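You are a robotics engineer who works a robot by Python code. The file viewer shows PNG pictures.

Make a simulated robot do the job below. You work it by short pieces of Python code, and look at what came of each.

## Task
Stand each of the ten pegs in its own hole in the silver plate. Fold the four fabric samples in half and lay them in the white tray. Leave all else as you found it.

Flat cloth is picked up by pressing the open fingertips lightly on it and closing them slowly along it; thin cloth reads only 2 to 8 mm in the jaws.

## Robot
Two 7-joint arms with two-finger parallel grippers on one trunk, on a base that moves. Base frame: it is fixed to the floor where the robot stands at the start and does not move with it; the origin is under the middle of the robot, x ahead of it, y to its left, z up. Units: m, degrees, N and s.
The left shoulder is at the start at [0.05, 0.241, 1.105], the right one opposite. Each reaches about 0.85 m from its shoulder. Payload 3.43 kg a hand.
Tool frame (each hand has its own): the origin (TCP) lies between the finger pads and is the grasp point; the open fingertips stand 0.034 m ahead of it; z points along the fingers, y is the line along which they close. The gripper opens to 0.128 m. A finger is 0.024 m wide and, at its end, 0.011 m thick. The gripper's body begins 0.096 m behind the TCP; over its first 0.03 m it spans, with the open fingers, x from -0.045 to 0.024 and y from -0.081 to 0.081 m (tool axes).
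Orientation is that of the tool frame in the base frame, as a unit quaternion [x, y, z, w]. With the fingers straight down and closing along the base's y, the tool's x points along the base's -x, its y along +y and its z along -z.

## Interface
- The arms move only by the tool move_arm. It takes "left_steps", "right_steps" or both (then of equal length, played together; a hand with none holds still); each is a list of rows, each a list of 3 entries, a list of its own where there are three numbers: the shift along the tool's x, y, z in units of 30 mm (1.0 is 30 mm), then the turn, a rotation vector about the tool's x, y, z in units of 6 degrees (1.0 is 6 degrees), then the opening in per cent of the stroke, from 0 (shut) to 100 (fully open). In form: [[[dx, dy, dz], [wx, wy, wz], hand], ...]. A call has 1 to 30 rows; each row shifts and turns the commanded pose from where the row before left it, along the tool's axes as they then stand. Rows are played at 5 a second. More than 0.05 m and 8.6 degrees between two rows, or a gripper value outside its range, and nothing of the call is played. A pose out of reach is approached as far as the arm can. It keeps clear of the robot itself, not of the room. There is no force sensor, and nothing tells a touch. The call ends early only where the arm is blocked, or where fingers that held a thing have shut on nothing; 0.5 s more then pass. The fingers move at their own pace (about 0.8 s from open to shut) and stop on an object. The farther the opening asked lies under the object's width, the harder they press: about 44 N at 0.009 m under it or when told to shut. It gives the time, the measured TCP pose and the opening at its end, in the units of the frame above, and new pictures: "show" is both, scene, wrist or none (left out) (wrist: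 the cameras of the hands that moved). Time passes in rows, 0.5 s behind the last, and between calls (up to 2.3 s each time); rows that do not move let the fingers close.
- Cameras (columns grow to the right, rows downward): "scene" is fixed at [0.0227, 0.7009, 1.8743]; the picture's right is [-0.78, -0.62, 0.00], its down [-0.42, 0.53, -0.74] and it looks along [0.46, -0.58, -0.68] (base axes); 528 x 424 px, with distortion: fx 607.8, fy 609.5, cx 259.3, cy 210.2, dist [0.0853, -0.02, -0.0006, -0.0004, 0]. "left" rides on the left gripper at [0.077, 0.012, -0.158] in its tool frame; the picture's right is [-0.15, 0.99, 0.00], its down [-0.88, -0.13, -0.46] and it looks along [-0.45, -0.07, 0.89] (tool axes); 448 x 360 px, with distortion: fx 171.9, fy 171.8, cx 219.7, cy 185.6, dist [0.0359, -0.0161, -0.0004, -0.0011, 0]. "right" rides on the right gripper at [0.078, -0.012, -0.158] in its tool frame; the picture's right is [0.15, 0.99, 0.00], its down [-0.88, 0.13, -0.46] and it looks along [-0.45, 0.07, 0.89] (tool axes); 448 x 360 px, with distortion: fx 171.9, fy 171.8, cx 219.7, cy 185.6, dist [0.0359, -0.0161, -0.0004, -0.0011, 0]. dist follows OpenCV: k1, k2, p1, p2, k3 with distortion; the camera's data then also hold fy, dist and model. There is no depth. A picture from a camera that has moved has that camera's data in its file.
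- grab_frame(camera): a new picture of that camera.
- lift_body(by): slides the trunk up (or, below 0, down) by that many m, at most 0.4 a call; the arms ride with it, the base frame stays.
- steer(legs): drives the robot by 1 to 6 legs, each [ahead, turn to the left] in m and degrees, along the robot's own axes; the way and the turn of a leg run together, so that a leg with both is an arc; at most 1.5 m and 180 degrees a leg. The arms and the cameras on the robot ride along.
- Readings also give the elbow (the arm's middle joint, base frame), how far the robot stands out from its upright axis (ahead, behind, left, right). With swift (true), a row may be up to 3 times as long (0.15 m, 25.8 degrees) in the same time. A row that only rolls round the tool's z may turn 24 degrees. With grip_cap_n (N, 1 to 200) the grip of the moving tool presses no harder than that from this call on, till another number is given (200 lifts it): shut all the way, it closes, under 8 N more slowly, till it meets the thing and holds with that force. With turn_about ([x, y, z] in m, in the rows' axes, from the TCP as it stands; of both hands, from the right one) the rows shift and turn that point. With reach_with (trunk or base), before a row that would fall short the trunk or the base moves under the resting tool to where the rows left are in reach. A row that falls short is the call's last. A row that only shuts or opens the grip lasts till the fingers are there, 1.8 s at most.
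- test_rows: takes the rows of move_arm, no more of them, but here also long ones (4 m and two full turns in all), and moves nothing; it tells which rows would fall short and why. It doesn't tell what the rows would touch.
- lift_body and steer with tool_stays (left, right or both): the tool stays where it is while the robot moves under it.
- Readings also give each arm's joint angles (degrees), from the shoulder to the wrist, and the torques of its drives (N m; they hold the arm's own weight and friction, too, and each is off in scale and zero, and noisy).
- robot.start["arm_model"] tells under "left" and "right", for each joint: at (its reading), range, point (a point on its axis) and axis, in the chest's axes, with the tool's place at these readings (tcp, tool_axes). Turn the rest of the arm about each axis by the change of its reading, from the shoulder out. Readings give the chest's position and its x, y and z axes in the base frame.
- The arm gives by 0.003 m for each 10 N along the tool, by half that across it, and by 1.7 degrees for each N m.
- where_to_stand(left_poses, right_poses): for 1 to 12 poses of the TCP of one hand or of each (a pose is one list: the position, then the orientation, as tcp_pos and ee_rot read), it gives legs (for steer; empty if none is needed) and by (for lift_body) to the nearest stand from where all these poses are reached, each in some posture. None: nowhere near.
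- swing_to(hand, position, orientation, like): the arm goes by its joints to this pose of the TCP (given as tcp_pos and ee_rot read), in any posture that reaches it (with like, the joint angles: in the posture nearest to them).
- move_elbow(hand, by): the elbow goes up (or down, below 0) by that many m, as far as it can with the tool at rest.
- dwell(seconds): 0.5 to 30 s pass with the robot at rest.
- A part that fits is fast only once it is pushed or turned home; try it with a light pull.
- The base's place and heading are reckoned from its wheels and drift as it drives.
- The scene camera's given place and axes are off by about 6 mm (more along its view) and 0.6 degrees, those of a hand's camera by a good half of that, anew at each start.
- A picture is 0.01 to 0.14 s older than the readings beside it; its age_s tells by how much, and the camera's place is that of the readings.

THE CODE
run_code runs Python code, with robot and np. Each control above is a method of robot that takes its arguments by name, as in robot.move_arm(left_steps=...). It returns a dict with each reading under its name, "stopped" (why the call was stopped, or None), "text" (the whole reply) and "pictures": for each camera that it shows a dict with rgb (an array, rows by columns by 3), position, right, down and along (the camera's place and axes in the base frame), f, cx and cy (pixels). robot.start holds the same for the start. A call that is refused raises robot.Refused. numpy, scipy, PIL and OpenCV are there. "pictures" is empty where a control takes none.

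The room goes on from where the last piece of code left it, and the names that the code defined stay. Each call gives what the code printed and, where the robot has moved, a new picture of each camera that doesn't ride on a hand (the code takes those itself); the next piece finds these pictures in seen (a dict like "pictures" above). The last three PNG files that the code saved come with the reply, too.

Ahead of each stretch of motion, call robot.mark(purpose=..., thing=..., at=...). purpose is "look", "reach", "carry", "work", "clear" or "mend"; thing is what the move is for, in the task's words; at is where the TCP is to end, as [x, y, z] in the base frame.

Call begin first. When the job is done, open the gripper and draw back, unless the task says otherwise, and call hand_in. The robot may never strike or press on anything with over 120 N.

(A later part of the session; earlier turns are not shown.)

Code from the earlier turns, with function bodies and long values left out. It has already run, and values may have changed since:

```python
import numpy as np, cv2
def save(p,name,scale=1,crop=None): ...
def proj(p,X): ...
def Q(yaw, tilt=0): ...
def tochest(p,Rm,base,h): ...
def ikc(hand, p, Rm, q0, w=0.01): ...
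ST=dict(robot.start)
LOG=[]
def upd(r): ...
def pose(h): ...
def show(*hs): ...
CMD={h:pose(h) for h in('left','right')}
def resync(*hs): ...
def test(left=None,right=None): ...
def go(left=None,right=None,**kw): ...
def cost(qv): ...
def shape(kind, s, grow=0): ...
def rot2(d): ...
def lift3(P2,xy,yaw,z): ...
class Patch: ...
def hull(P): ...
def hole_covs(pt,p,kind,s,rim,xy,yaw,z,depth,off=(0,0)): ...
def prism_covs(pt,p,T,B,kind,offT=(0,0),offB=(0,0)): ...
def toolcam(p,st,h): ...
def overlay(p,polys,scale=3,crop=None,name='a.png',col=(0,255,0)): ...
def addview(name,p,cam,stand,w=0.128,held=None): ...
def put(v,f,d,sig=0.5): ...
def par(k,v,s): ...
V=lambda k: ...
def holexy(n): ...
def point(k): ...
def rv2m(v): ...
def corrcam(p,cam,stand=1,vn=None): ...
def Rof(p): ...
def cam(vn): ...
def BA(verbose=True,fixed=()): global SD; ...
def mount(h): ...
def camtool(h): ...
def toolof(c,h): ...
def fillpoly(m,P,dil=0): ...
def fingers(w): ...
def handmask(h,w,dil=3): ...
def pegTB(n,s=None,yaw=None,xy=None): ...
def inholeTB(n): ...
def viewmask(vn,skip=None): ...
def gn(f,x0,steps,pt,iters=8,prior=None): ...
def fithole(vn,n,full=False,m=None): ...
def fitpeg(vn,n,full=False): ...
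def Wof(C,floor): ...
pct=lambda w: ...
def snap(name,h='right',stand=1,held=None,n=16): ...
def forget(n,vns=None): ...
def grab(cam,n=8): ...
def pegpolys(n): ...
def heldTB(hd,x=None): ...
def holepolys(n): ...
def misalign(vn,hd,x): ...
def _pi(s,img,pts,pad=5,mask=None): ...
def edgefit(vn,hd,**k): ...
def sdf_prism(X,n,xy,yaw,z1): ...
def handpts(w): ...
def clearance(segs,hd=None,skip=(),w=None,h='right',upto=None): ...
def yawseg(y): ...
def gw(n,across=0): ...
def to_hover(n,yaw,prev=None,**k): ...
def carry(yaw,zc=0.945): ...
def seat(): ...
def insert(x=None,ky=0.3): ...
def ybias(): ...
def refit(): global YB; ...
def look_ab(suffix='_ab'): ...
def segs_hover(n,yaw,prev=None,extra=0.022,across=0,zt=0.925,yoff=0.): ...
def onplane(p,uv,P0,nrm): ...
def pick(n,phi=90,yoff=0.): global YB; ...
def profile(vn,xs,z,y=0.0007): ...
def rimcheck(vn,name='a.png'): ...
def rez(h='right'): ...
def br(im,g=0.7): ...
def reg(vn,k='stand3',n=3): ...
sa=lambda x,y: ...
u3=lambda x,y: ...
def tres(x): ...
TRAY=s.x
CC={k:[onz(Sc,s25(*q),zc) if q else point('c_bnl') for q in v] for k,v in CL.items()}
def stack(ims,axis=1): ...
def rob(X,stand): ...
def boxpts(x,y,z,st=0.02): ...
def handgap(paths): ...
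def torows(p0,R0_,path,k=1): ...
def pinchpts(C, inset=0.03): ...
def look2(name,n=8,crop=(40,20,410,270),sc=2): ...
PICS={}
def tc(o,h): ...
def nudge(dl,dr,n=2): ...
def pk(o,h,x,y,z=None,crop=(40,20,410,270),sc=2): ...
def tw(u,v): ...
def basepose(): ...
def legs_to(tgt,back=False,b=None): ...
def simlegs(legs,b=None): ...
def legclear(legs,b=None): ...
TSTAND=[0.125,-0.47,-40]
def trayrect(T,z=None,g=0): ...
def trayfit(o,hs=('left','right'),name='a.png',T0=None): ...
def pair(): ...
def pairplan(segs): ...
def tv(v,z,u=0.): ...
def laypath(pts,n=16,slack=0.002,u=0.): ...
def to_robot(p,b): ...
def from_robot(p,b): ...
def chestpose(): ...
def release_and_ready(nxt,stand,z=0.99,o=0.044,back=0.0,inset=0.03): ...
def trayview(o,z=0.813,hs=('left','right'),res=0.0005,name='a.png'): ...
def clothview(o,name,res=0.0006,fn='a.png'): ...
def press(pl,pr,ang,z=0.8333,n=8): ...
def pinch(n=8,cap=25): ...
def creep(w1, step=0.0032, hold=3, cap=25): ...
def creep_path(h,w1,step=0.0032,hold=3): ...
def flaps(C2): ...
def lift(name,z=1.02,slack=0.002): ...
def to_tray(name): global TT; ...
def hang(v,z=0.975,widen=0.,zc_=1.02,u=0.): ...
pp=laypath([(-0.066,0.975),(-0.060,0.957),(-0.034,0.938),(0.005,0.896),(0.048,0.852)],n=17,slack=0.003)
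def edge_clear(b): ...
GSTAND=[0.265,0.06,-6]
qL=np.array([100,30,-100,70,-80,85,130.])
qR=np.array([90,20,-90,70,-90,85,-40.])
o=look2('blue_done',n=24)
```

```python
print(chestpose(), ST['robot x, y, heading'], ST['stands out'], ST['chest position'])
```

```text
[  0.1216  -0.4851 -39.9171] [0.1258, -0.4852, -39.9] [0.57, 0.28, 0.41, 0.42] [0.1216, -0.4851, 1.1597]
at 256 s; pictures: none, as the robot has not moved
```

```python
print(robot.start.get('stands out'))
b=chestpose()
for h in('left','right'): print(h,to_robot(pose(h)[0],b))
for l in LOG[-40:]:
    if 'robot x, y, heading' in l: print(l['t'],l['robot x, y, heading'],l['chest position'],l['stands out'])
```

```text
[0.48, 0.28, 0.38, 0.66]
left [0.5006 0.0922]
right [ 0.4912 -0.0966]
123.6 [0.1402, 0.0019, 0.2] [0.1417, -0.0001, 1.1052] [0.56, 0.28, 0.58, 0.56]
124.6 [0.1402, 0.0019, 0.1] [0.1415, 0.0, 1.1053] [0.56, 0.28, 0.58, 0.57]
127.5 [0.1402, 0.0019, 0.2] [0.1416, -0.0001, 1.1049] [0.63, 0.28, 0.58, 0.48]
130.0 [0.1401, 0.0002, 44.9] [0.141, -0.0002, 1.1049] [0.63, 0.28, 0.58, 0.48]
131.1 [0.14, 0.0002, 44.9] [0.1408, 0.0, 1.1049] [0.68, 0.28, 0.58, 0.43]
134.2 [0.14, 0.0003, 44.9] [0.1408, 0.0, 1.1049] [0.68, 0.28, 0.58, 0.43]
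135.5 [0.14, 0.0003, 44.9] [0.1408, 0.0, 1.1049] [0.68, 0.28, 0.58, 0.42]
138.2 [0.1427, -0.0023, -4.8] [0.1408, 0.0002, 1.1049] [0.68, 0.28, 0.58, 0.42]
140.6 [0.1427, -0.0023, -4.8] [0.1408, 0.0, 1.1049] [0.6, 0.28, 0.58, 0.55]
141.9 [0.1427, -0.0023, -4.8] [0.1408, 0.0, 1.1049] [0.6, 0.28, 0.58, 0.55]
143.0 [0.1427, -0.0024, -4.8] [0.1407, 0.0, 1.1049] [0.6, 0.28, 0.58, 0.55]
143.5 [0.1427, -0.0023, -4.8] [0.1408, -0.0001, 1.1049] [0.6, 0.28, 0.58, 0.55]
144.8 [0.1427, -0.0023, -4.8] [0.1409, -0.0001, 1.1608] [0.6, 0.28, 0.58, 0.55]
150.0 [0.1427, -0.0023, -4.8] [0.1407, 0.0, 1.16] [0.49, 0.28, 0.48, 0.38]
151.3 [0.1427, -0.0023, -4.8] [0.1408, 0.0, 1.16] [0.49, 0.28, 0.48, 0.38]
152.8 [0.1427, -0.0023, -4.8] [0.1408, -0.0001, 1.1591] [0.49, 0.28, 0.48, 0.38]
154.1 [0.1427, -0.0023, -4.8] [0.1405, -0.0001, 1.1592] [0.49, 0.28, 0.48, 0.38]
154.6 [0.1427, -0.0023, -4.8] [0.1404, -0.0, 1.1592] [0.49, 0.28, 0.48, 0.38]
169.2 [0.1427, -0.0023, -4.8] [0.1403, -0.0, 1.1592] [0.49, 0.28, 0.48, 0.38]
172.4 [0.1427, -0.0023, -4.8] [0.1407, -0.0001, 1.1602] [0.49, 0.28, 0.48, 0.38]
182.6 [0.1219, -0.4728, -39.8] [0.1251, -0.4704, 1.1602] [0.49, 0.28, 0.48, 0.38]
186.2 [0.1219, -0.4728, -39.7] [0.1251, -0.4705, 1.1602] [0.64, 0.28, 0.48, 0.3]
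193.6 [0.1219, -0.4728, -39.7] [0.125, -0.4704, 1.1604] [0.71, 0.28, 0.34, 0.32]
194.3 [0.1219, -0.4728, -39.7] [0.125, -0.4705, 1.1604] [0.71, 0.28, 0.34, 0.32]
197.9 [0.1219, -0.4728, -39.8] [0.1252, -0.4706, 1.1607] [0.52, 0.28, 0.52, 0.32]
207.8 [0.1478, 0.1826, -0.2] [0.1469, 0.1839, 1.1607] [0.52, 0.28, 0.52, 0.32]
210.2 [0.1478, 0.1826, -0.2] [0.1462, 0.184, 1.1558] [0.53, 0.28, 0.51, 0.32]
212.4 [0.1478, 0.1826, -0.2] [0.1464, 0.1839, 1.1556] [0.53, 0.28, 0.51, 0.32]
214.6 [0.1478, 0.1826, -0.2] [0.1463, 0.184, 1.1557] [0.54, 0.28, 0.5, 0.32]
217.7 [0.1478, 0.1826, -0.2] [0.1463, 0.184, 1.1556] [0.54, 0.28, 0.5, 0.32]
220.8 [0.1478, 0.1826, -0.2] [0.1463, 0.184, 1.1556] [0.54, 0.28, 0.5, 0.32]
222.5 [0.1478, 0.1826, -0.2] [0.1467, 0.184, 1.1556] [0.54, 0.28, 0.51, 0.32]
223.6 [0.1478, 0.1827, -0.1] [0.1463, 0.1842, 1.1557] [0.54, 0.28, 0.5, 0.32]
229.4 [0.1478, 0.1826, -0.2] [0.1465, 0.1839, 1.1556] [0.54, 0.28, 0.5, 0.32]
232.5 [0.1478, 0.1826, -0.2] [0.1469, 0.1841, 1.1532] [0.54, 0.28, 0.5, 0.32]
243.3 [0.1257, -0.4852, -39.9] [0.1216, -0.4852, 1.1532] [0.54, 0.28, 0.5, 0.32]
247.7 [0.1258, -0.4852, -39.9] [0.1216, -0.4851, 1.1532] [0.71, 0.28, 0.34, 0.32]
251.5 [0.1258, -0.4852, -39.9] [0.1216, -0.485, 1.1532] [0.65, 0.28, 0.46, 0.3]
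252.4 [0.1258, -0.4852, -39.9] [0.1217, -0.4851, 1.1532] [0.65, 0.28, 0.46, 0.3]
256.0 [0.1258, -0.4852, -39.9] [0.1216, -0.4851, 1.1597] [0.57, 0.28, 0.41, 0.42]
at 256 s; pictures: none, as the robot has not moved
```

```python
from scipy.optimize import least_squares
def arc_in(tgt,b,hd=-92.):
    f=lambda x:(simlegs([[0,hd-b[2]],[x[0],0],[x[1],tgt[2]-hd]],b)[-1][:2]-np.array(tgt[:2]))*1000
    x=least_squares(f,[-.6,.2]).x
    return [[0,round(hd-b[2],1)],[round(x[0],4),0],[round(x[1],4),round(tgt[2]-hd,1)]]
b=chestpose()
legs=arc_in(GSTAND,b); print(legs,legclear(legs,b))
B=simlegs(legs,b)
for x in B[60::5]:
    print(x.round(3),[from_robot(to_robot(pose(h)[0],b),x).round(3) for h in('left','right')],np.round(edge_clear(x),3))
```

```text
[[0, np.float64(-52.1)], [np.float64(-0.6831), 0], [np.float64(0.2005), 86.0]] (array([ 0.265,  0.06 , -6.017]), array([0.054, 0.116]))
[  0.146   0.198 -92.017] [array([ 0.22 , -0.306]), array([ 0.032, -0.29 ])] [0.093 0.164]
[  0.149   0.164 -77.684] [array([ 0.345, -0.305]), array([ 0.159, -0.336])] [0.095 0.173]
[  0.16    0.133 -63.35 ] [array([ 0.467, -0.273]), array([ 0.294, -0.349])] [0.086 0.194]
[  0.178   0.105 -49.017] [array([ 0.576, -0.212]), array([ 0.427, -0.329])] [0.08 0.21]
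[  0.203   0.083 -34.684] [array([ 0.667, -0.126]), array([ 0.552, -0.276])] [0.079 0.205]
[  0.233   0.068 -20.35 ] [array([ 0.734, -0.02 ]), array([ 0.66 , -0.194])] [0.081 0.188]
[ 0.265  0.06  -6.017] [array([0.773, 0.099]), array([ 0.743, -0.088])] [0.088 0.173]
at 256 s; pictures: none, as the robot has not moved
```

```python
legs=[[float(a),float(c)] for a,c in legs]
pl,pr,ang=pinchpts(CC['green'])
robot.mark(purpose='reach',thing='green striped fabric sample',at=[float((pl[0]+pr[0])/2),float((pl[1]+pr[1])/2),0.834])
upd(robot.steer(legs=legs)); resync('left','right'); show('left','right')
o=look2('green0',crop=(0,0,448,300),sc=1.7); f=clothview(o,'green',fn='b.png')
```

```text
left [0.7766 0.1001 0.9902] yaw -99.49 tilt [-0.11 -0.4 ] w 0.0562 q [103.9, 23.2, -97.9, 84.4, -76.9, 88.6, 147.3] tq [14.9, 0.13, 5.2, -1.45, -0.04, 0.06, 0.02]
right [ 0.7456 -0.0864  0.9898] yaw -99.24 tilt [-0.01 -0.16] w 0.0566 q [95.9, 24.7, -86.3, 87.3, -85.0, 96.4, -24.3] tq [14.08, 0.09, 6.59, -0.42, 0.02, -0.11, -0.05]
t 265.9 base [0.2724, 0.0676, -6.7] chest [0.2688, 0.0658, 1.1597] out [0.57, 0.28, 0.41, 0.42]
at 266 s; pictures: scene, a.png, b.png
```

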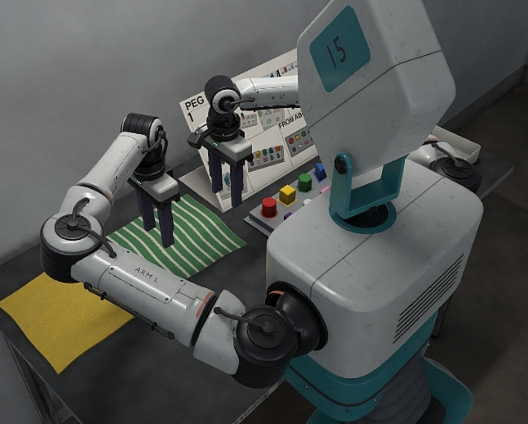

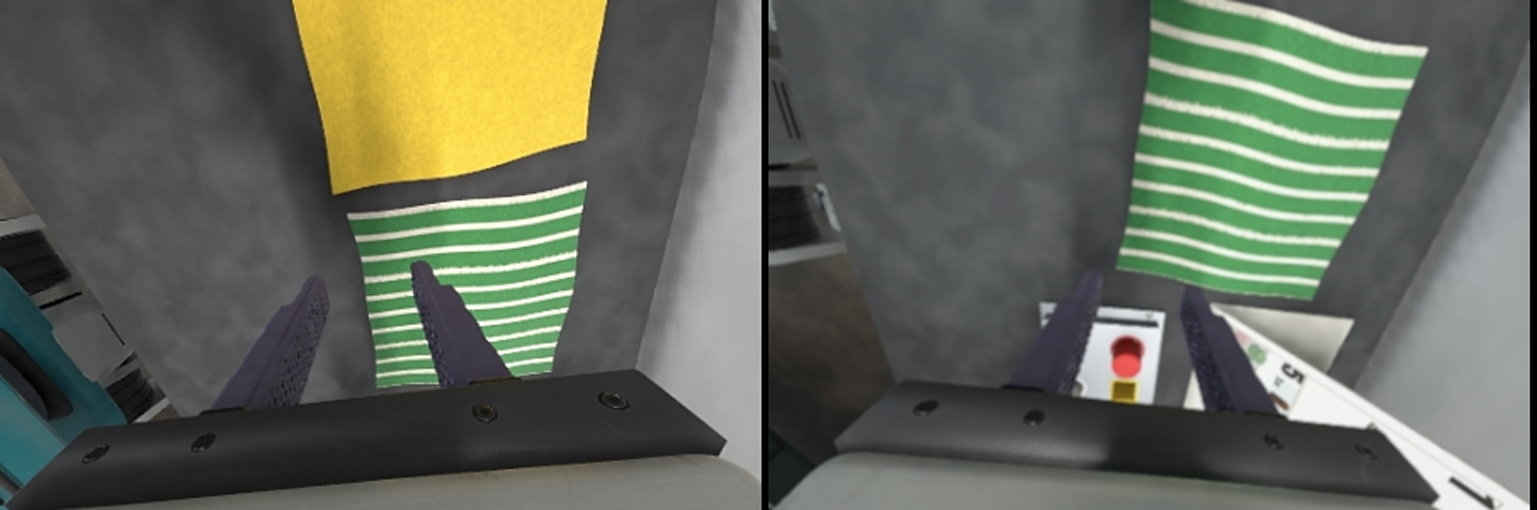

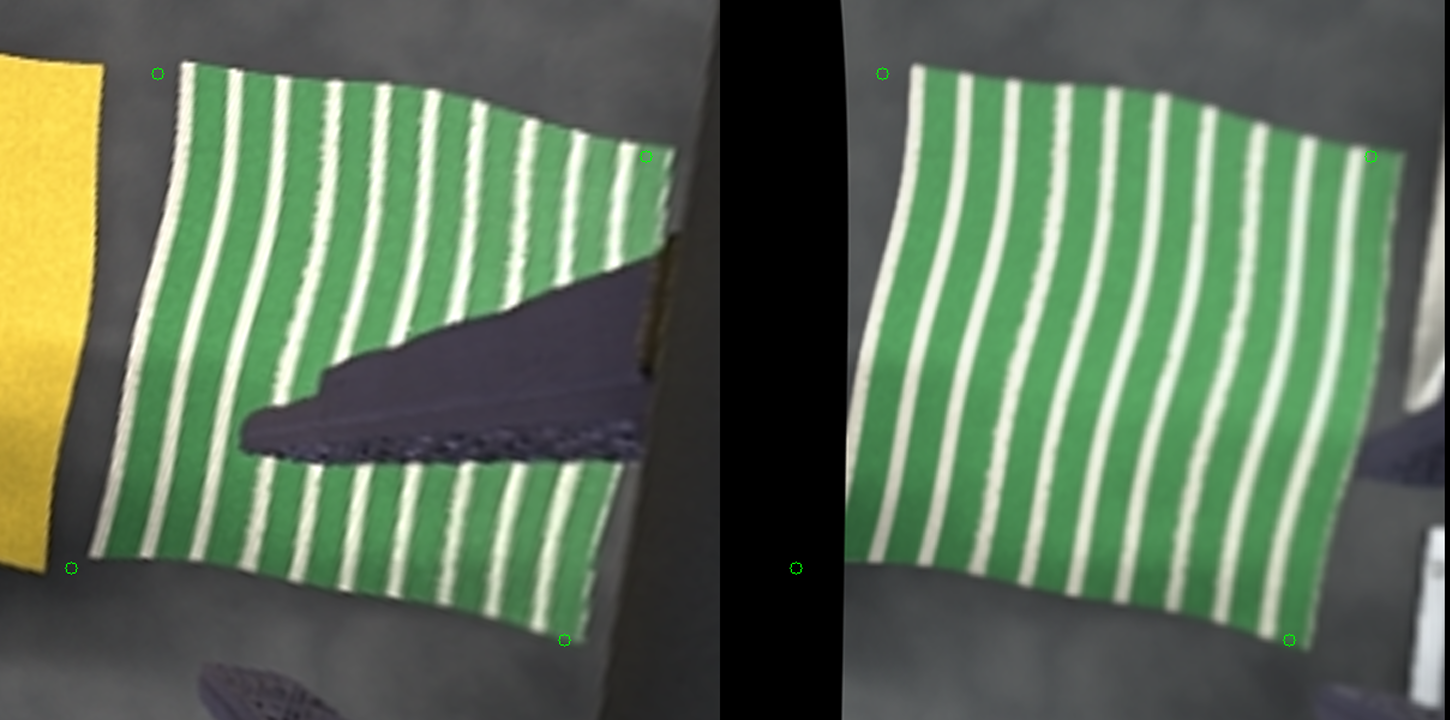

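```python
Cl=np.array([f(585,641),f(89,556),f(182,61),f(676,149)]); Cr=np.array([f(1309,650),f(913,64),f(1406,152)])
print(Cl.round(4),Cr.round(4))
C=Cl.copy(); C[0]=(Cl[0]*.3+Cr[0]*.7); C[3]=(Cl[3]+Cr[2])/2; C[2]=(Cl[2]*.7+Cr[1]*.3)
pl,pr,ang=pinchpts(C,0.032); print(pl,pr,ang,np.linalg.norm(pl-pr))
print('mid edges',f(138,320),f(1367,400))
d=(C-CC['green']).mean(0); print('shift',d)
card=np.array([[0.839,-0.158,.805],[0.989,-0.18,1.066]])+d
c=tc(o,'right'); im=c['rgb'].copy(); im=cv2.resize(im,None,fx=3,fy=3,interpolation=cv2.INTER_CUBIC)
for t in np.linspace(0,1,8):
    q=proj(c,card[0]+t*(card[1]-card[0]))[0]; cv2.circle(im,(int(q[0]*3+1),int(q[1]*3+1)),4,(255,0,0),1)
save(im,'a.png',1)
```

```text
[[ 0.7173 -0.1169  0.8072]
 [ 0.7598  0.1311  0.8072]
 [ 1.0073  0.0846  0.8072]
 [ 0.9633 -0.1624  0.8072]] [[ 0.7128 -0.1165  0.8072]
 [ 1.0058  0.0815  0.8072]
 [ 0.9618 -0.165   0.8072]]
[0.8776 0.0759] [ 0.8441 -0.1087] 79.70258807382365 0.1875974515967918
mid edges [0.8778 0.1066 0.8072] [ 0.8378 -0.1455  0.8072]
shift [ 0.003 -0.012 -0.   ]
at 266 s; pictures: a.png
```

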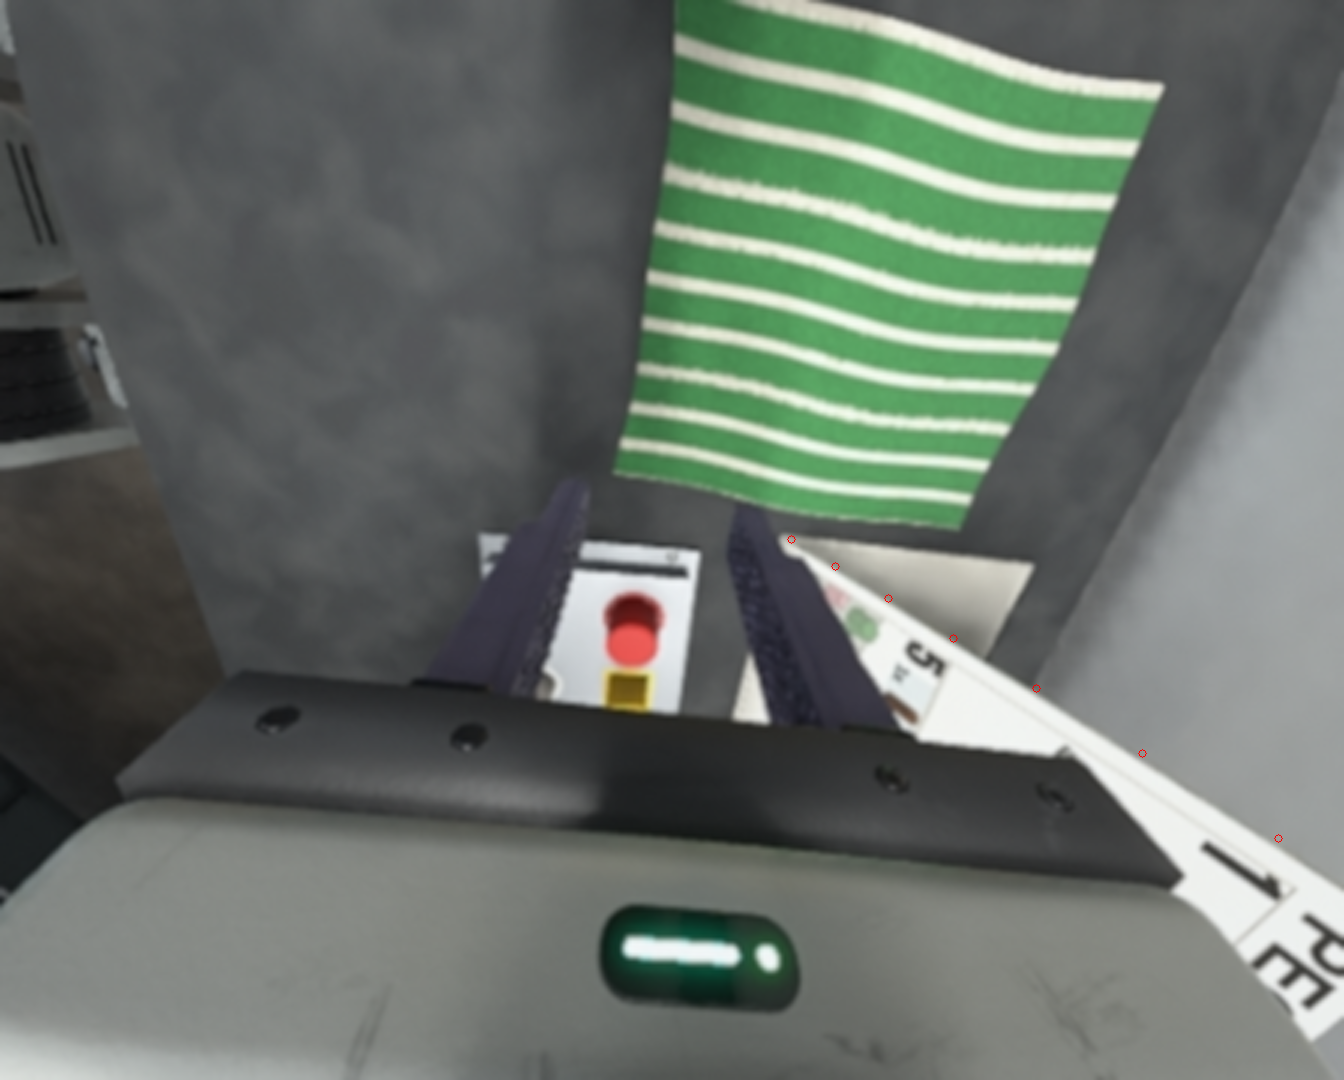

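```python
u_=rot2(ang)[:,0]; pr=pr+u_*0.005
nrm=rot2(ang-90)[:,0]; e=np.r_[rot2(ang)[:,0],0]; CG=C.copy()
robot.mark(purpose='reach',thing='green striped fabric sample: press the open fingertips on its middle line',at=[float(pl[0]),float(pl[1]),0.8333])
press(pl,pr,ang)
k=dict(crop=(70,50,370,260),sc=2.5)
o=look2('green1',**k)
```

```text
gap 0.033
11 rows; every row is in reach
left 11 rows; err mm [-0.3  0.4  2.1] deg [ 0.06 -0.25  0.02] w 0.0562
right 11 rows; err mm [0.5 0.4 2.1] deg [-0.16  0.02  0.19] w 0.0566
left [0.8773 0.0763 0.8354] yaw -100.87 tilt [0.25 0.06] w 0.0562 q [85.5, 4.4, -102.6, 42.7, -83.7, 77.9, 123.8] tq [15.22, -0.17, 2.69, -1.17, 0.01, -0.14, -0.13]
right [ 0.8455 -0.1033  0.8354] yaw -100.71 tilt [-0.02 -0.16] w 0.0566 q [81.8, 10.9, -92.4, 51.2, -93.9, 81.9, -45.1] tq [14.49, -0.7, 4.26, -0.19, 0.04, -0.14, -0.08]
t 268.3 base [0.2724, 0.0676, -6.7] chest [0.2682, 0.0661, 1.1598] out [0.67, 0.28, 0.32, 0.34]
at 268 s; pictures: scene, a.png
```

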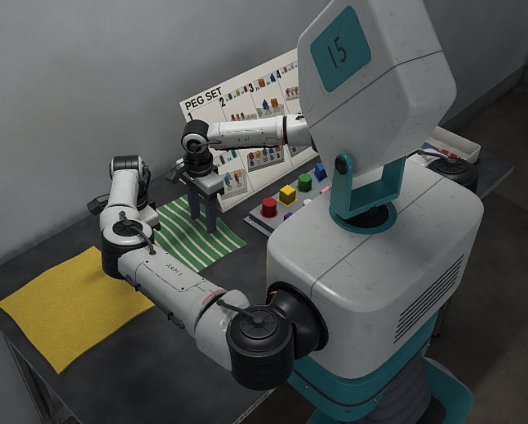

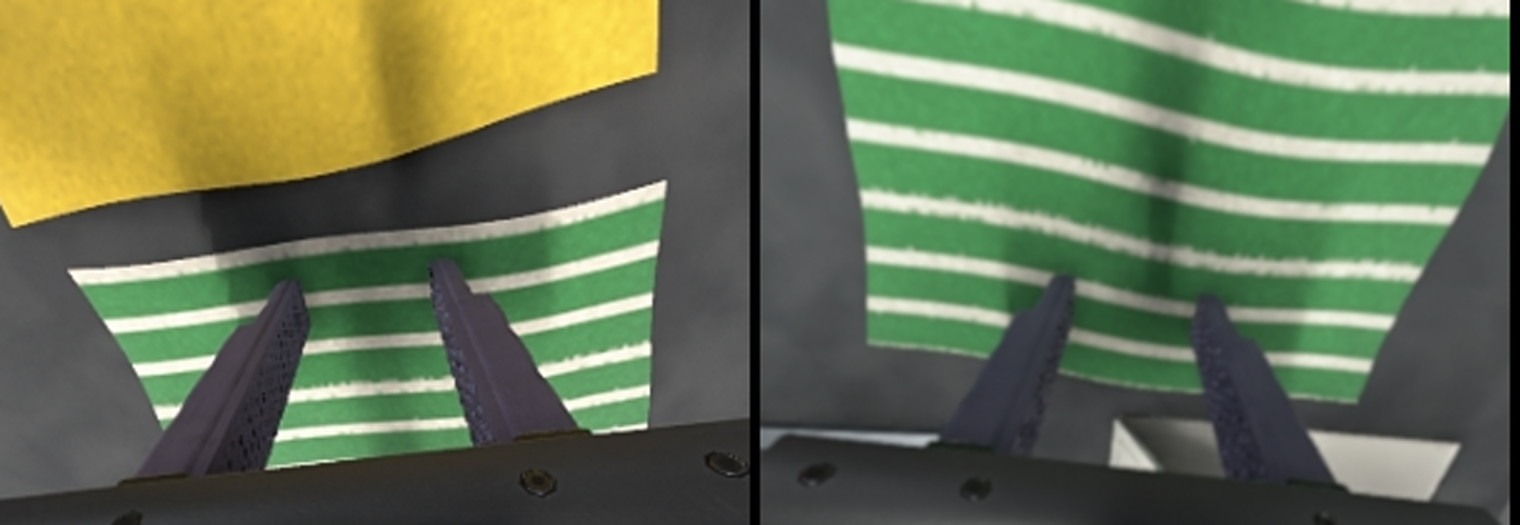

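```python
robot.mark(purpose='work',thing='green striped fabric sample: pinch up its middle line',at=[float(pl[0]),float(pl[1]),0.8333])
creep(0.037,step=0.0032,hold=3)
o=look2('green2',**k)
```

```text
left 18 rows; err mm [0.5 0.4 2. ] deg [-0.02 -0.16  0.02] w 0.0374
right 18 rows; err mm [-0.4  0.8  2.1] deg [ 0.16 -0.02  0.35] w 0.0367
took 3.6999999999999886
at 272 s; pictures: scene, a.png
```

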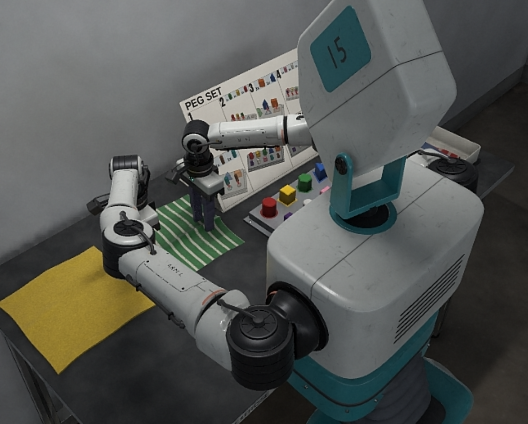

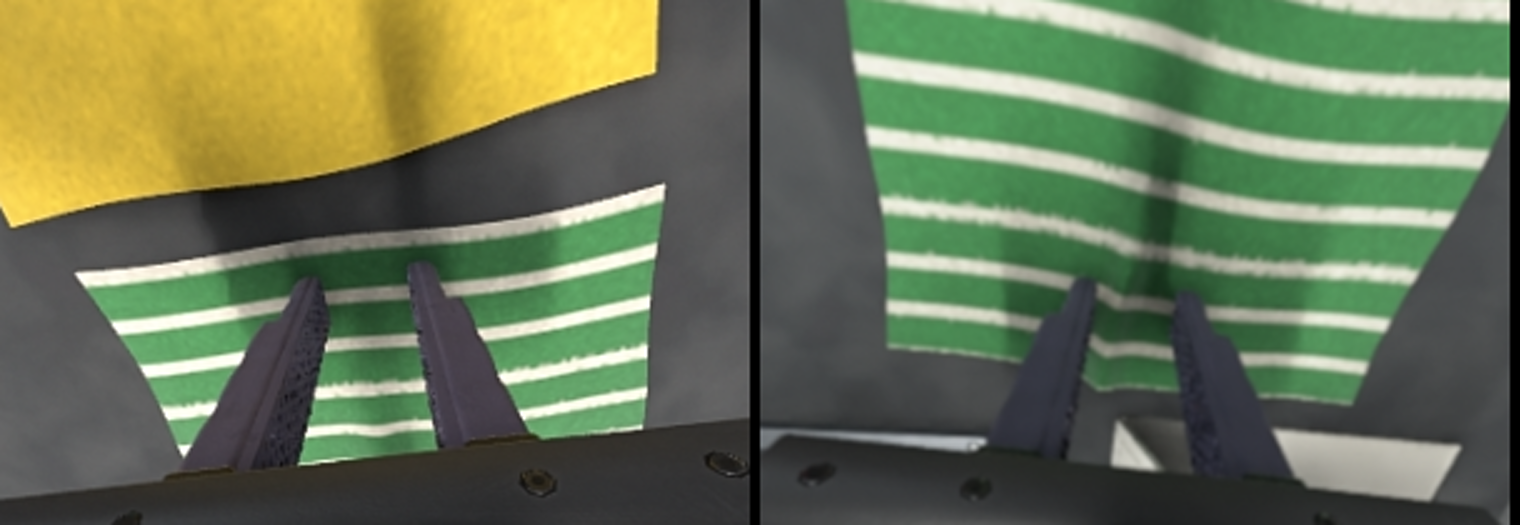

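```python
creep(0.0245,step=0.0032,hold=3)
o=look2('green3',**k)
```

```text
left 12 rows; err mm [-0.3  0.4  2. ] deg [ 0.15 -0.18  0.02] w 0.0246
right 12 rows; err mm [-0.3  0.9  2.2] deg [ 0.06 -0.25  0.35] w 0.0242
took 2.5
at 275 s; pictures: scene, a.png
```

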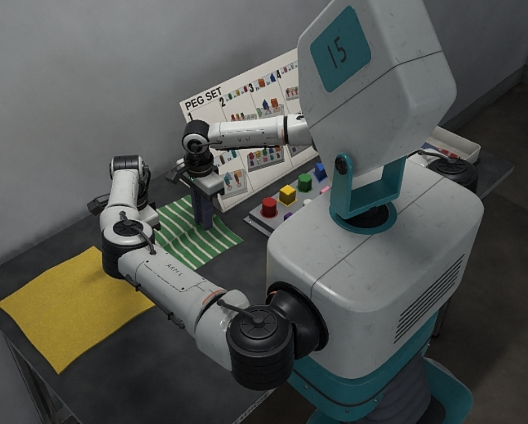

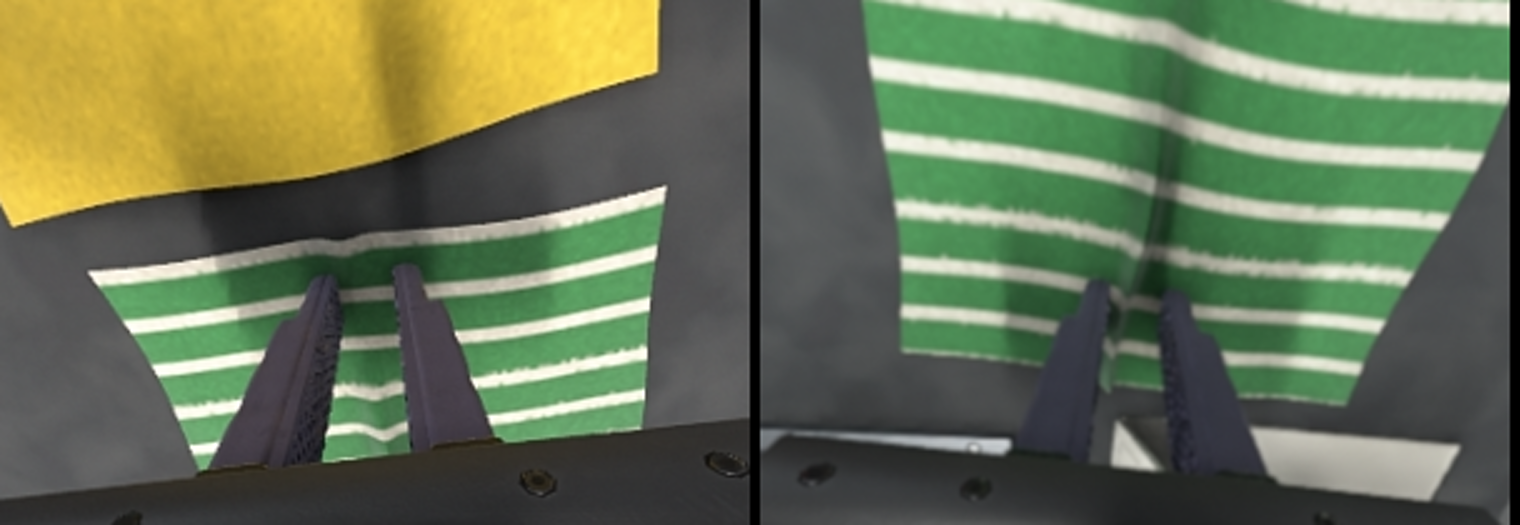

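```python
go(creep_path('left',0,step=.0032,hold=3),creep_path('right',0,step=.0032,hold=3),grip_cap_n=25)
o=look2('green4',**k); show('left','right')
```

```text
left 15 rows; err mm [-0.  -0.2  2.2] deg [-0.16  0.02  0.23] w 0.0016
right 15 rows; err mm [0.3 1.6 2.2] deg [0.18 0.15 0.07] w 0.0023
left [0.8776 0.0757 0.8355] yaw -100.55 tilt [-0.01 -0.16] w 0.0016 q [85.4, 4.1, -102.4, 41.9, -83.5, 78.1, 123.6] tq [15.78, 1.06, 3.17, -1.71, -0.34, -0.24, -0.07]
right [ 0.8453 -0.1021  0.8355] yaw -100.71 tilt [-0.15  0.18] w 0.0023 q [81.7, 10.7, -92.2, 50.8, -93.7, 82.0, -45.4] tq [15.63, 0.47, 3.9, 0.07, -0.36, -0.11, 0.0]
t 278.5 base [0.2724, 0.0676, -6.7] chest [0.268, 0.0661, 1.1597] out [0.67, 0.28, 0.31, 0.34]
at 279 s; pictures: scene, a.png
```

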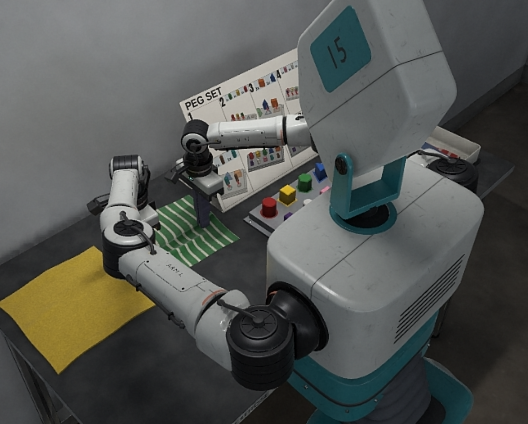

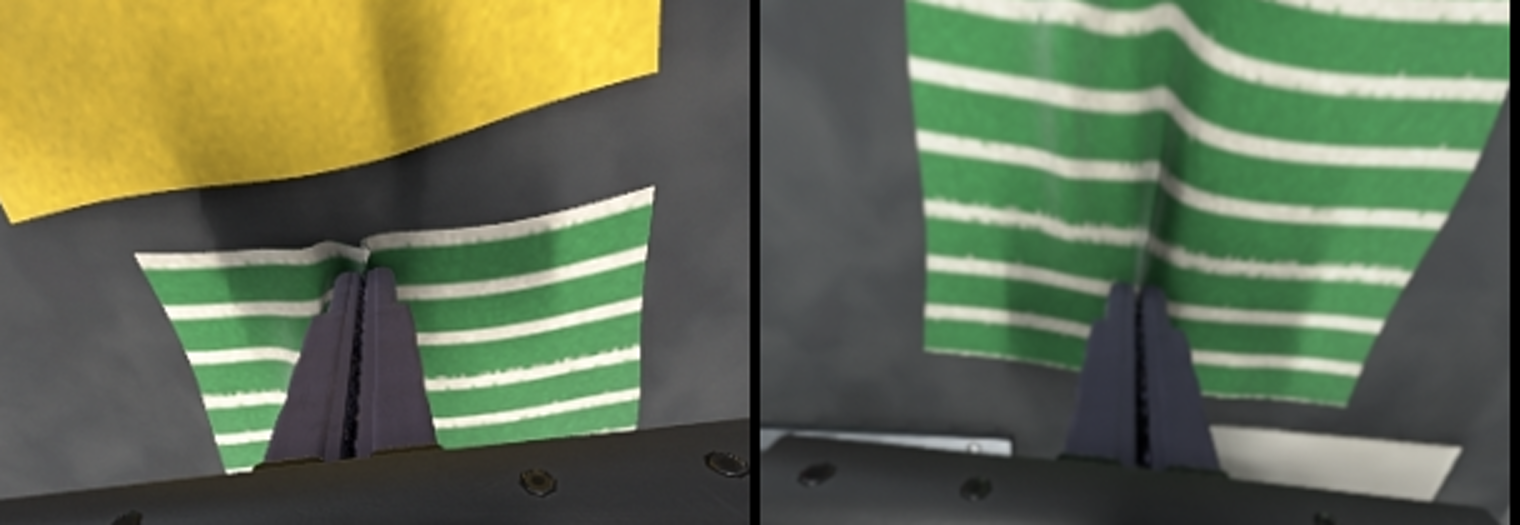

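```python
C2=np.array([pk(o,'right',925,349,**k),pk(o,'left',135,253,**k),pk(o,'left',655,186,**k),pk(o,'right',1347,405,**k)]); flaps(C2)
o1=PICS['green1']
C1=np.array([pk(o1,'right',868,343,**k),pk(o1,'left',68,269,**k),pk(o1,'left',667,180,**k),pk(o1,'right',1358,402,**k)]); flaps(C1)
```

```text
flaps near/far mm: left [ 94. 122.] right [100. 120.] inset [35. 30.] [-36. -40.]
flaps near/far mm: left [126. 126.] right [126. 126.] inset [34. 32.] [-37. -39.]
at 279 s; pictures: none, as the robot has not moved
```

```python
def lift2(name,z=1.06,back=0.10,slack=0.002):
    c,a=pair(); e=np.r_[rot2(a)[:,0],0]; b=chestpose(); bk=np.r_[-rot2(b[2])[:,0]*back,0]
    robot.mark(purpose='work',thing=name+' fabric sample: lift it by its middle line so it folds in half',at=[float(c[0]+bk[0]),float(c[1]+bk[1]),z])
    segs=[]
    for h,sg in(('left',1),('right',-1)):
        p=np.r_[(CMD[h][0]-sg*e*slack/2)[:2],z]; segs.append([dict(p=p,n=17),dict(p=p+bk,n=9,lap=6)])
    assert test(*segs)['text'].startswith('every'); go(*segs); show('left','right')
lift2('green striped')
o=look2('green5',crop=(0,0,448,300),sc=1.7)
```

```text
20 rows; every row is in reach
left 20 rows; err mm [-0.3 -0.   0.1] deg [-0.09 -0.07  0.23] w 0.0016
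right 20 rows; err mm [-0.   0.5  0.2] deg [ 0.16 -0.02 -0.1 ] w 0.0023
left [0.7778 0.0864 1.0601] yaw -100.55 tilt [ 0.07 -0.09] w 0.0016 q [108.7, 19.2, -93.0, 77.8, -73.4, 96.7, 145.0] tq [14.86, 0.63, 5.18, -2.32, -0.1, 0.25, -0.09]
right [ 0.7458 -0.0908  1.0602] yaw -100.87 tilt [0.02 0.16] w 0.0023 q [104.6, 23.9, -86.3, 83.1, -77.6, 101.0, -24.9] tq [13.76, 0.06, 6.34, -1.76, 0.01, 0.25, -0.09]
t 282.8 base [0.2724, 0.0676, -6.7] chest [0.2688, 0.0659, 1.1596] out [0.57, 0.28, 0.39, 0.41]
at 284 s; pictures: scene, a.png
```

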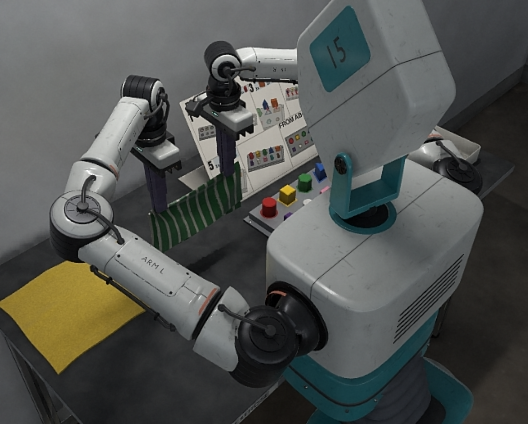

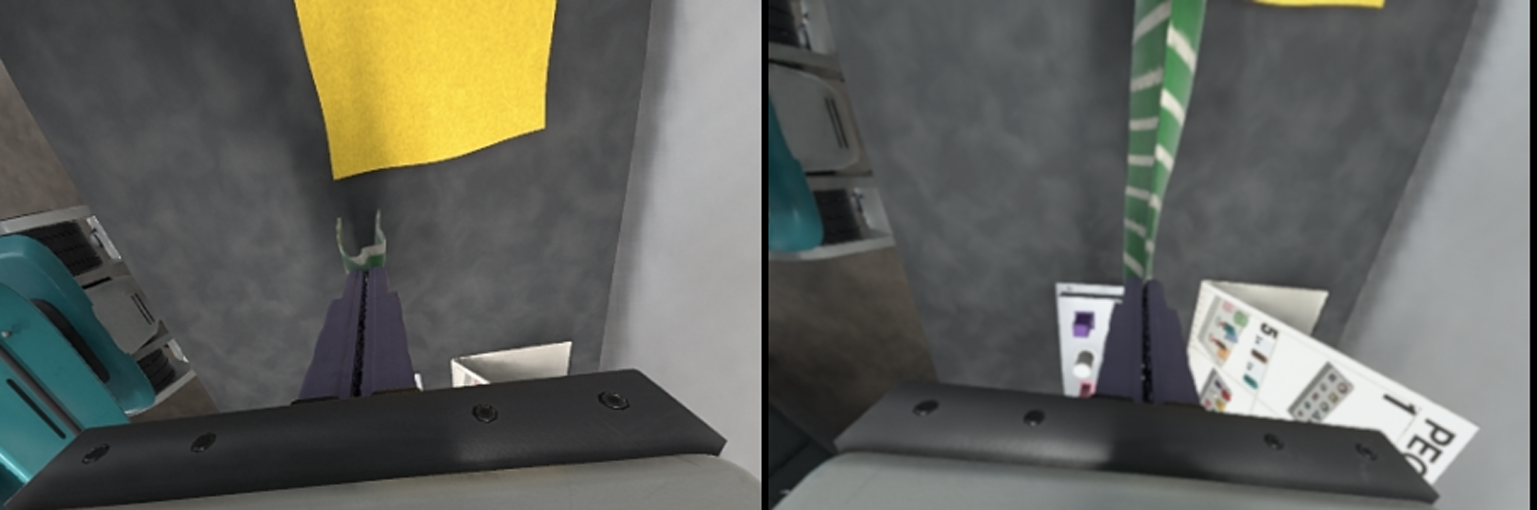

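```python
def arc_out(tgt,b,hd=-92.):
    f=lambda x:(simlegs([[x[0],hd-b[2]],[x[1],0]],b)[-1][:2]-np.array(tgt[:2]))*1000
    x=least_squares(f,[-.2,.6]).x
    return [[round(float(x[0]),4),round(float(hd-b[2]),1)],[round(float(x[1]),4),0],[0,round(float(tgt[2]-hd),1)]]
b=chestpose(); legs=arc_out(TSTAND,b); fin,cl=legclear(legs,b); print(legs,fin,cl); assert cl[0]>0.04 and cl[1]>0.05
robot.mark(purpose='carry',thing='folded green striped fabric sample to the white tray',at=[float(TRAY[0]),float(TRAY[1]),0.85])
upd(robot.steer(legs=legs)); resync('left','right'); show('left','right')
o=look2('green_tray0',crop=(0,0,448,300),sc=1.7); TT=trayfit(o)
```

```text
[[-0.2025, -85.4], [0.676, 0], [0, 52.0]] [  0.125  -0.47  -39.992] [0.052 0.125]
left [ 0.5795 -0.7276  1.0598] yaw -133.33 tilt [0.01 0.26] w 0.0016 q [108.7, 18.8, -93.1, 77.1, -73.4, 97.0, 144.8] tq [14.53, 1.49, 5.95, -2.03, -0.09, 0.07, 0.04]
right [ 0.4564 -0.8592  1.0603] yaw -133.48 tilt [-0.05  0.11] w 0.0023 q [104.6, 23.8, -86.2, 82.9, -77.7, 101.0, -25.0] tq [14.27, -0.36, 6.08, -1.39, -0.04, 0.24, -0.06]
t 293.9 base [0.1387, -0.4694, -39.2] chest [0.1393, -0.4694, 1.1596] out [0.57, 0.28, 0.38, 0.41]
tray in told frame [ 0.5937 -0.7008 -5.7184  0.3168  0.1988  0.8517] shift mm [2.6 0.8] n {'F': 0, 'N': 27, 'L': 15, 'R': 9} mad 0.67
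at 295 s; pictures: scene, a.png
```

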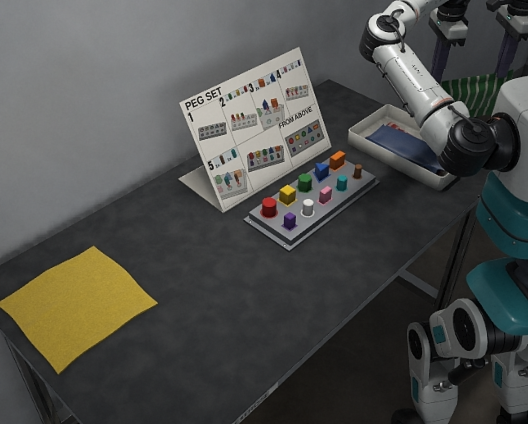

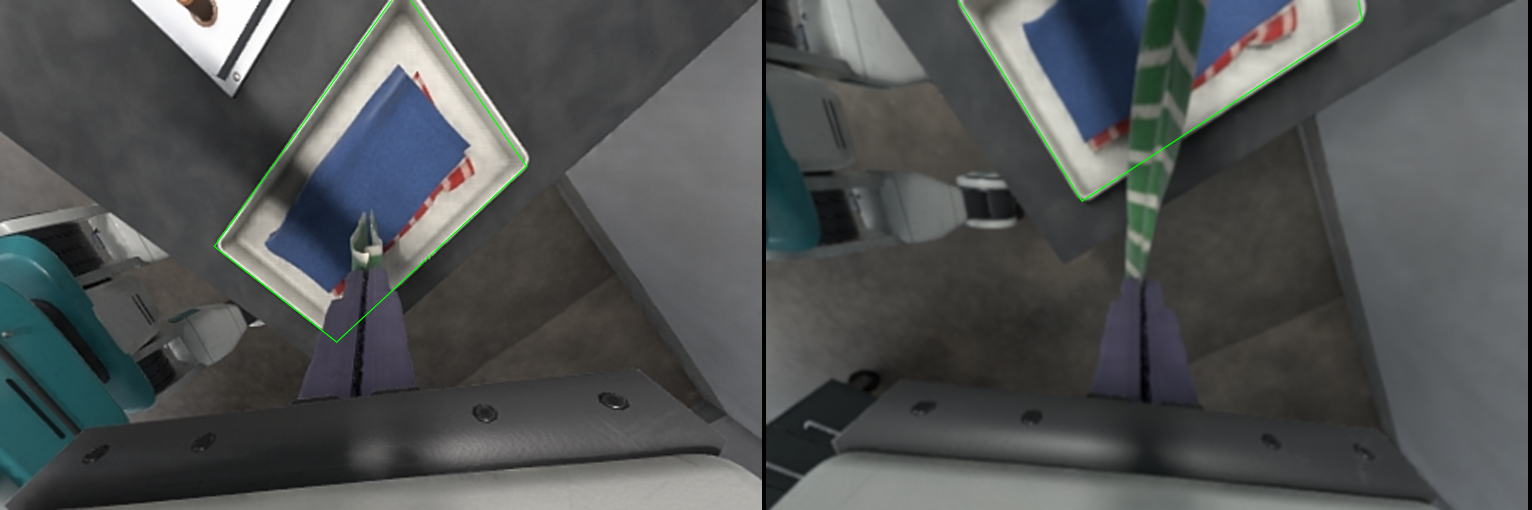

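```python
trayview(o,z=0.82,hs=('left','right','scene'),name='b.png')
s=grab('scene',8)['rgb']; save(s[60:210,330:500],'a.png',6)
```

```text
at 295 s; pictures: a.png
```

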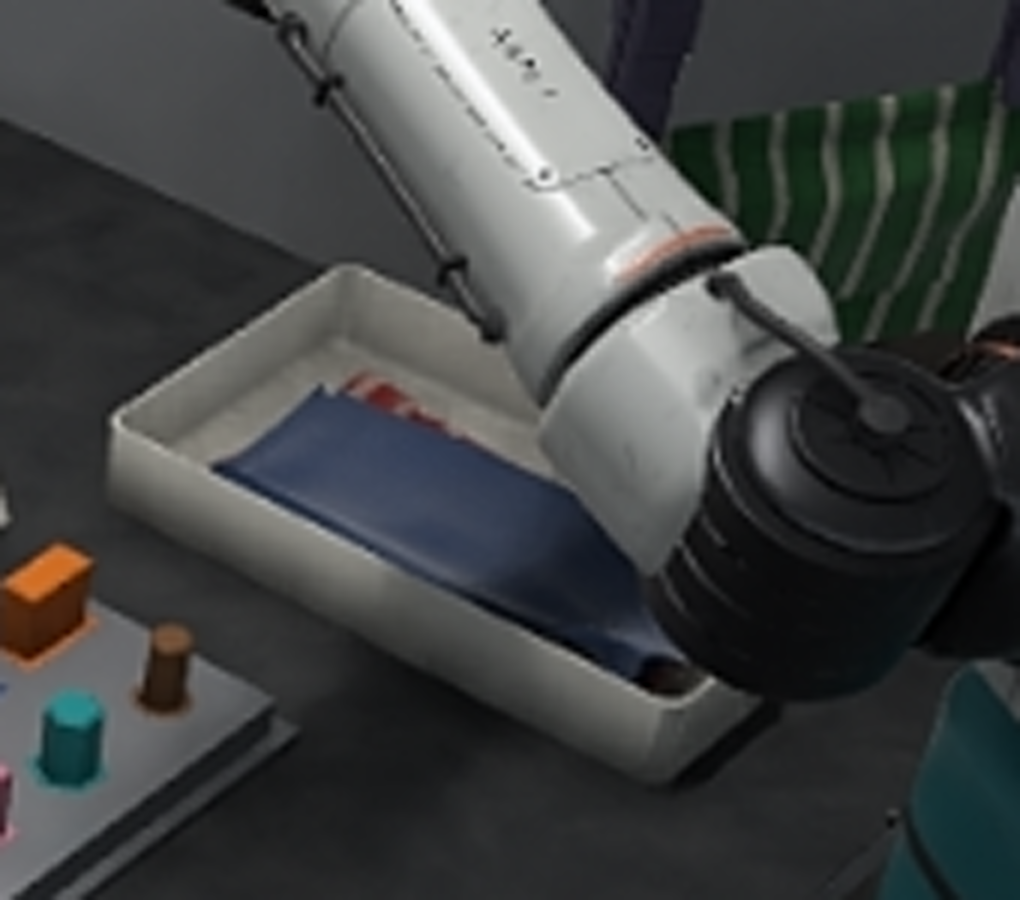

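```python
trayview(o,z=0.82,hs=('left','right'),name='a.png')
```

```text
at 295 s; pictures: a.png
```

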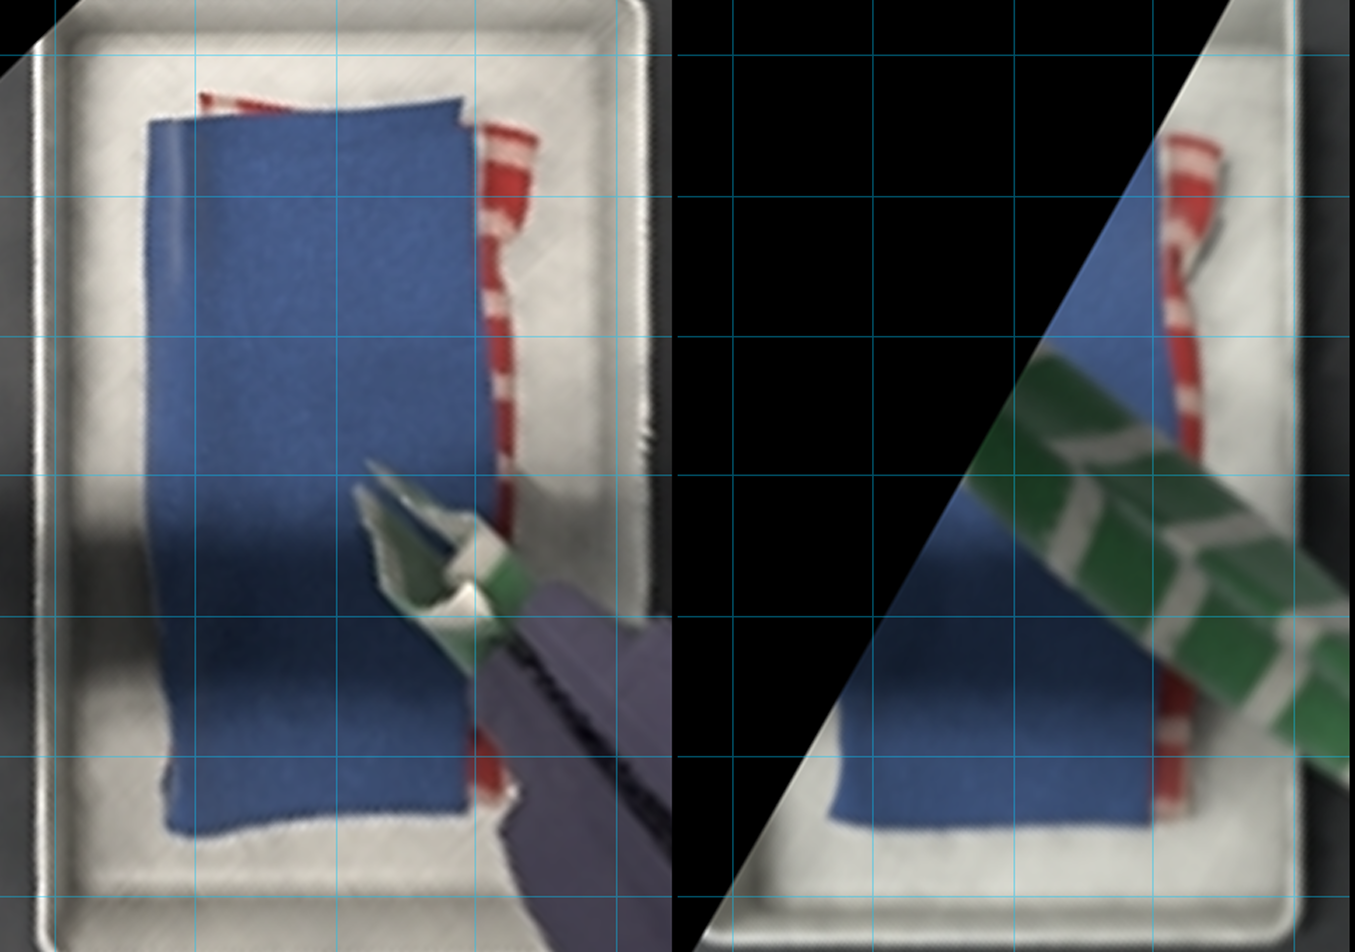

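```python
robot.mark(purpose='carry',thing='folded green striped fabric sample into the white tray',at=[float(x) for x in tv(-0.057,0.863,0.005)])
hang(0.068,z=0.99,widen=0.002,zc_=1.035,u=0.005)
o=look2('green_tray1',crop=(0,0,448,300),sc=1.7)
save(o['scene']['rgb'][40:210,330:500],'b.png',5)
```

```text
16 rows; every row is in reach
left 16 rows; err mm [-0.  -0.1 -0.3] deg [0.19 0.08 0.12] w 0.0016
right 16 rows; err mm [ 0.4 -0.2 -0.2] deg [ 0.11 -0.3   0.15] w 0.0023
left [ 0.6961 -0.6428  0.9894] yaw 174.15 tilt [0.13 0.34] w 0.0016 q [99.7, 35.9, -93.3, 79.0, -83.0, 94.2, 76.5] tq [15.05, -0.19, 5.63, -1.27, -0.7, -0.28, 0.04]
right [ 0.5152 -0.6248  0.9901] yaw 174.04 tilt [0.36 0.21] w 0.0023 q [103.2, -7.4, -92.3, 78.8, -76.5, 88.3, 52.5] tq [12.1, 1.1, 6.13, -0.84, 0.51, 0.36, 0.01]
t 298.3 base [0.1387, -0.4695, -39.2] chest [0.1393, -0.4696, 1.1596] out [0.64, 0.28, 0.47, 0.3]
at 299 s; pictures: scene, a.png, b.png
```

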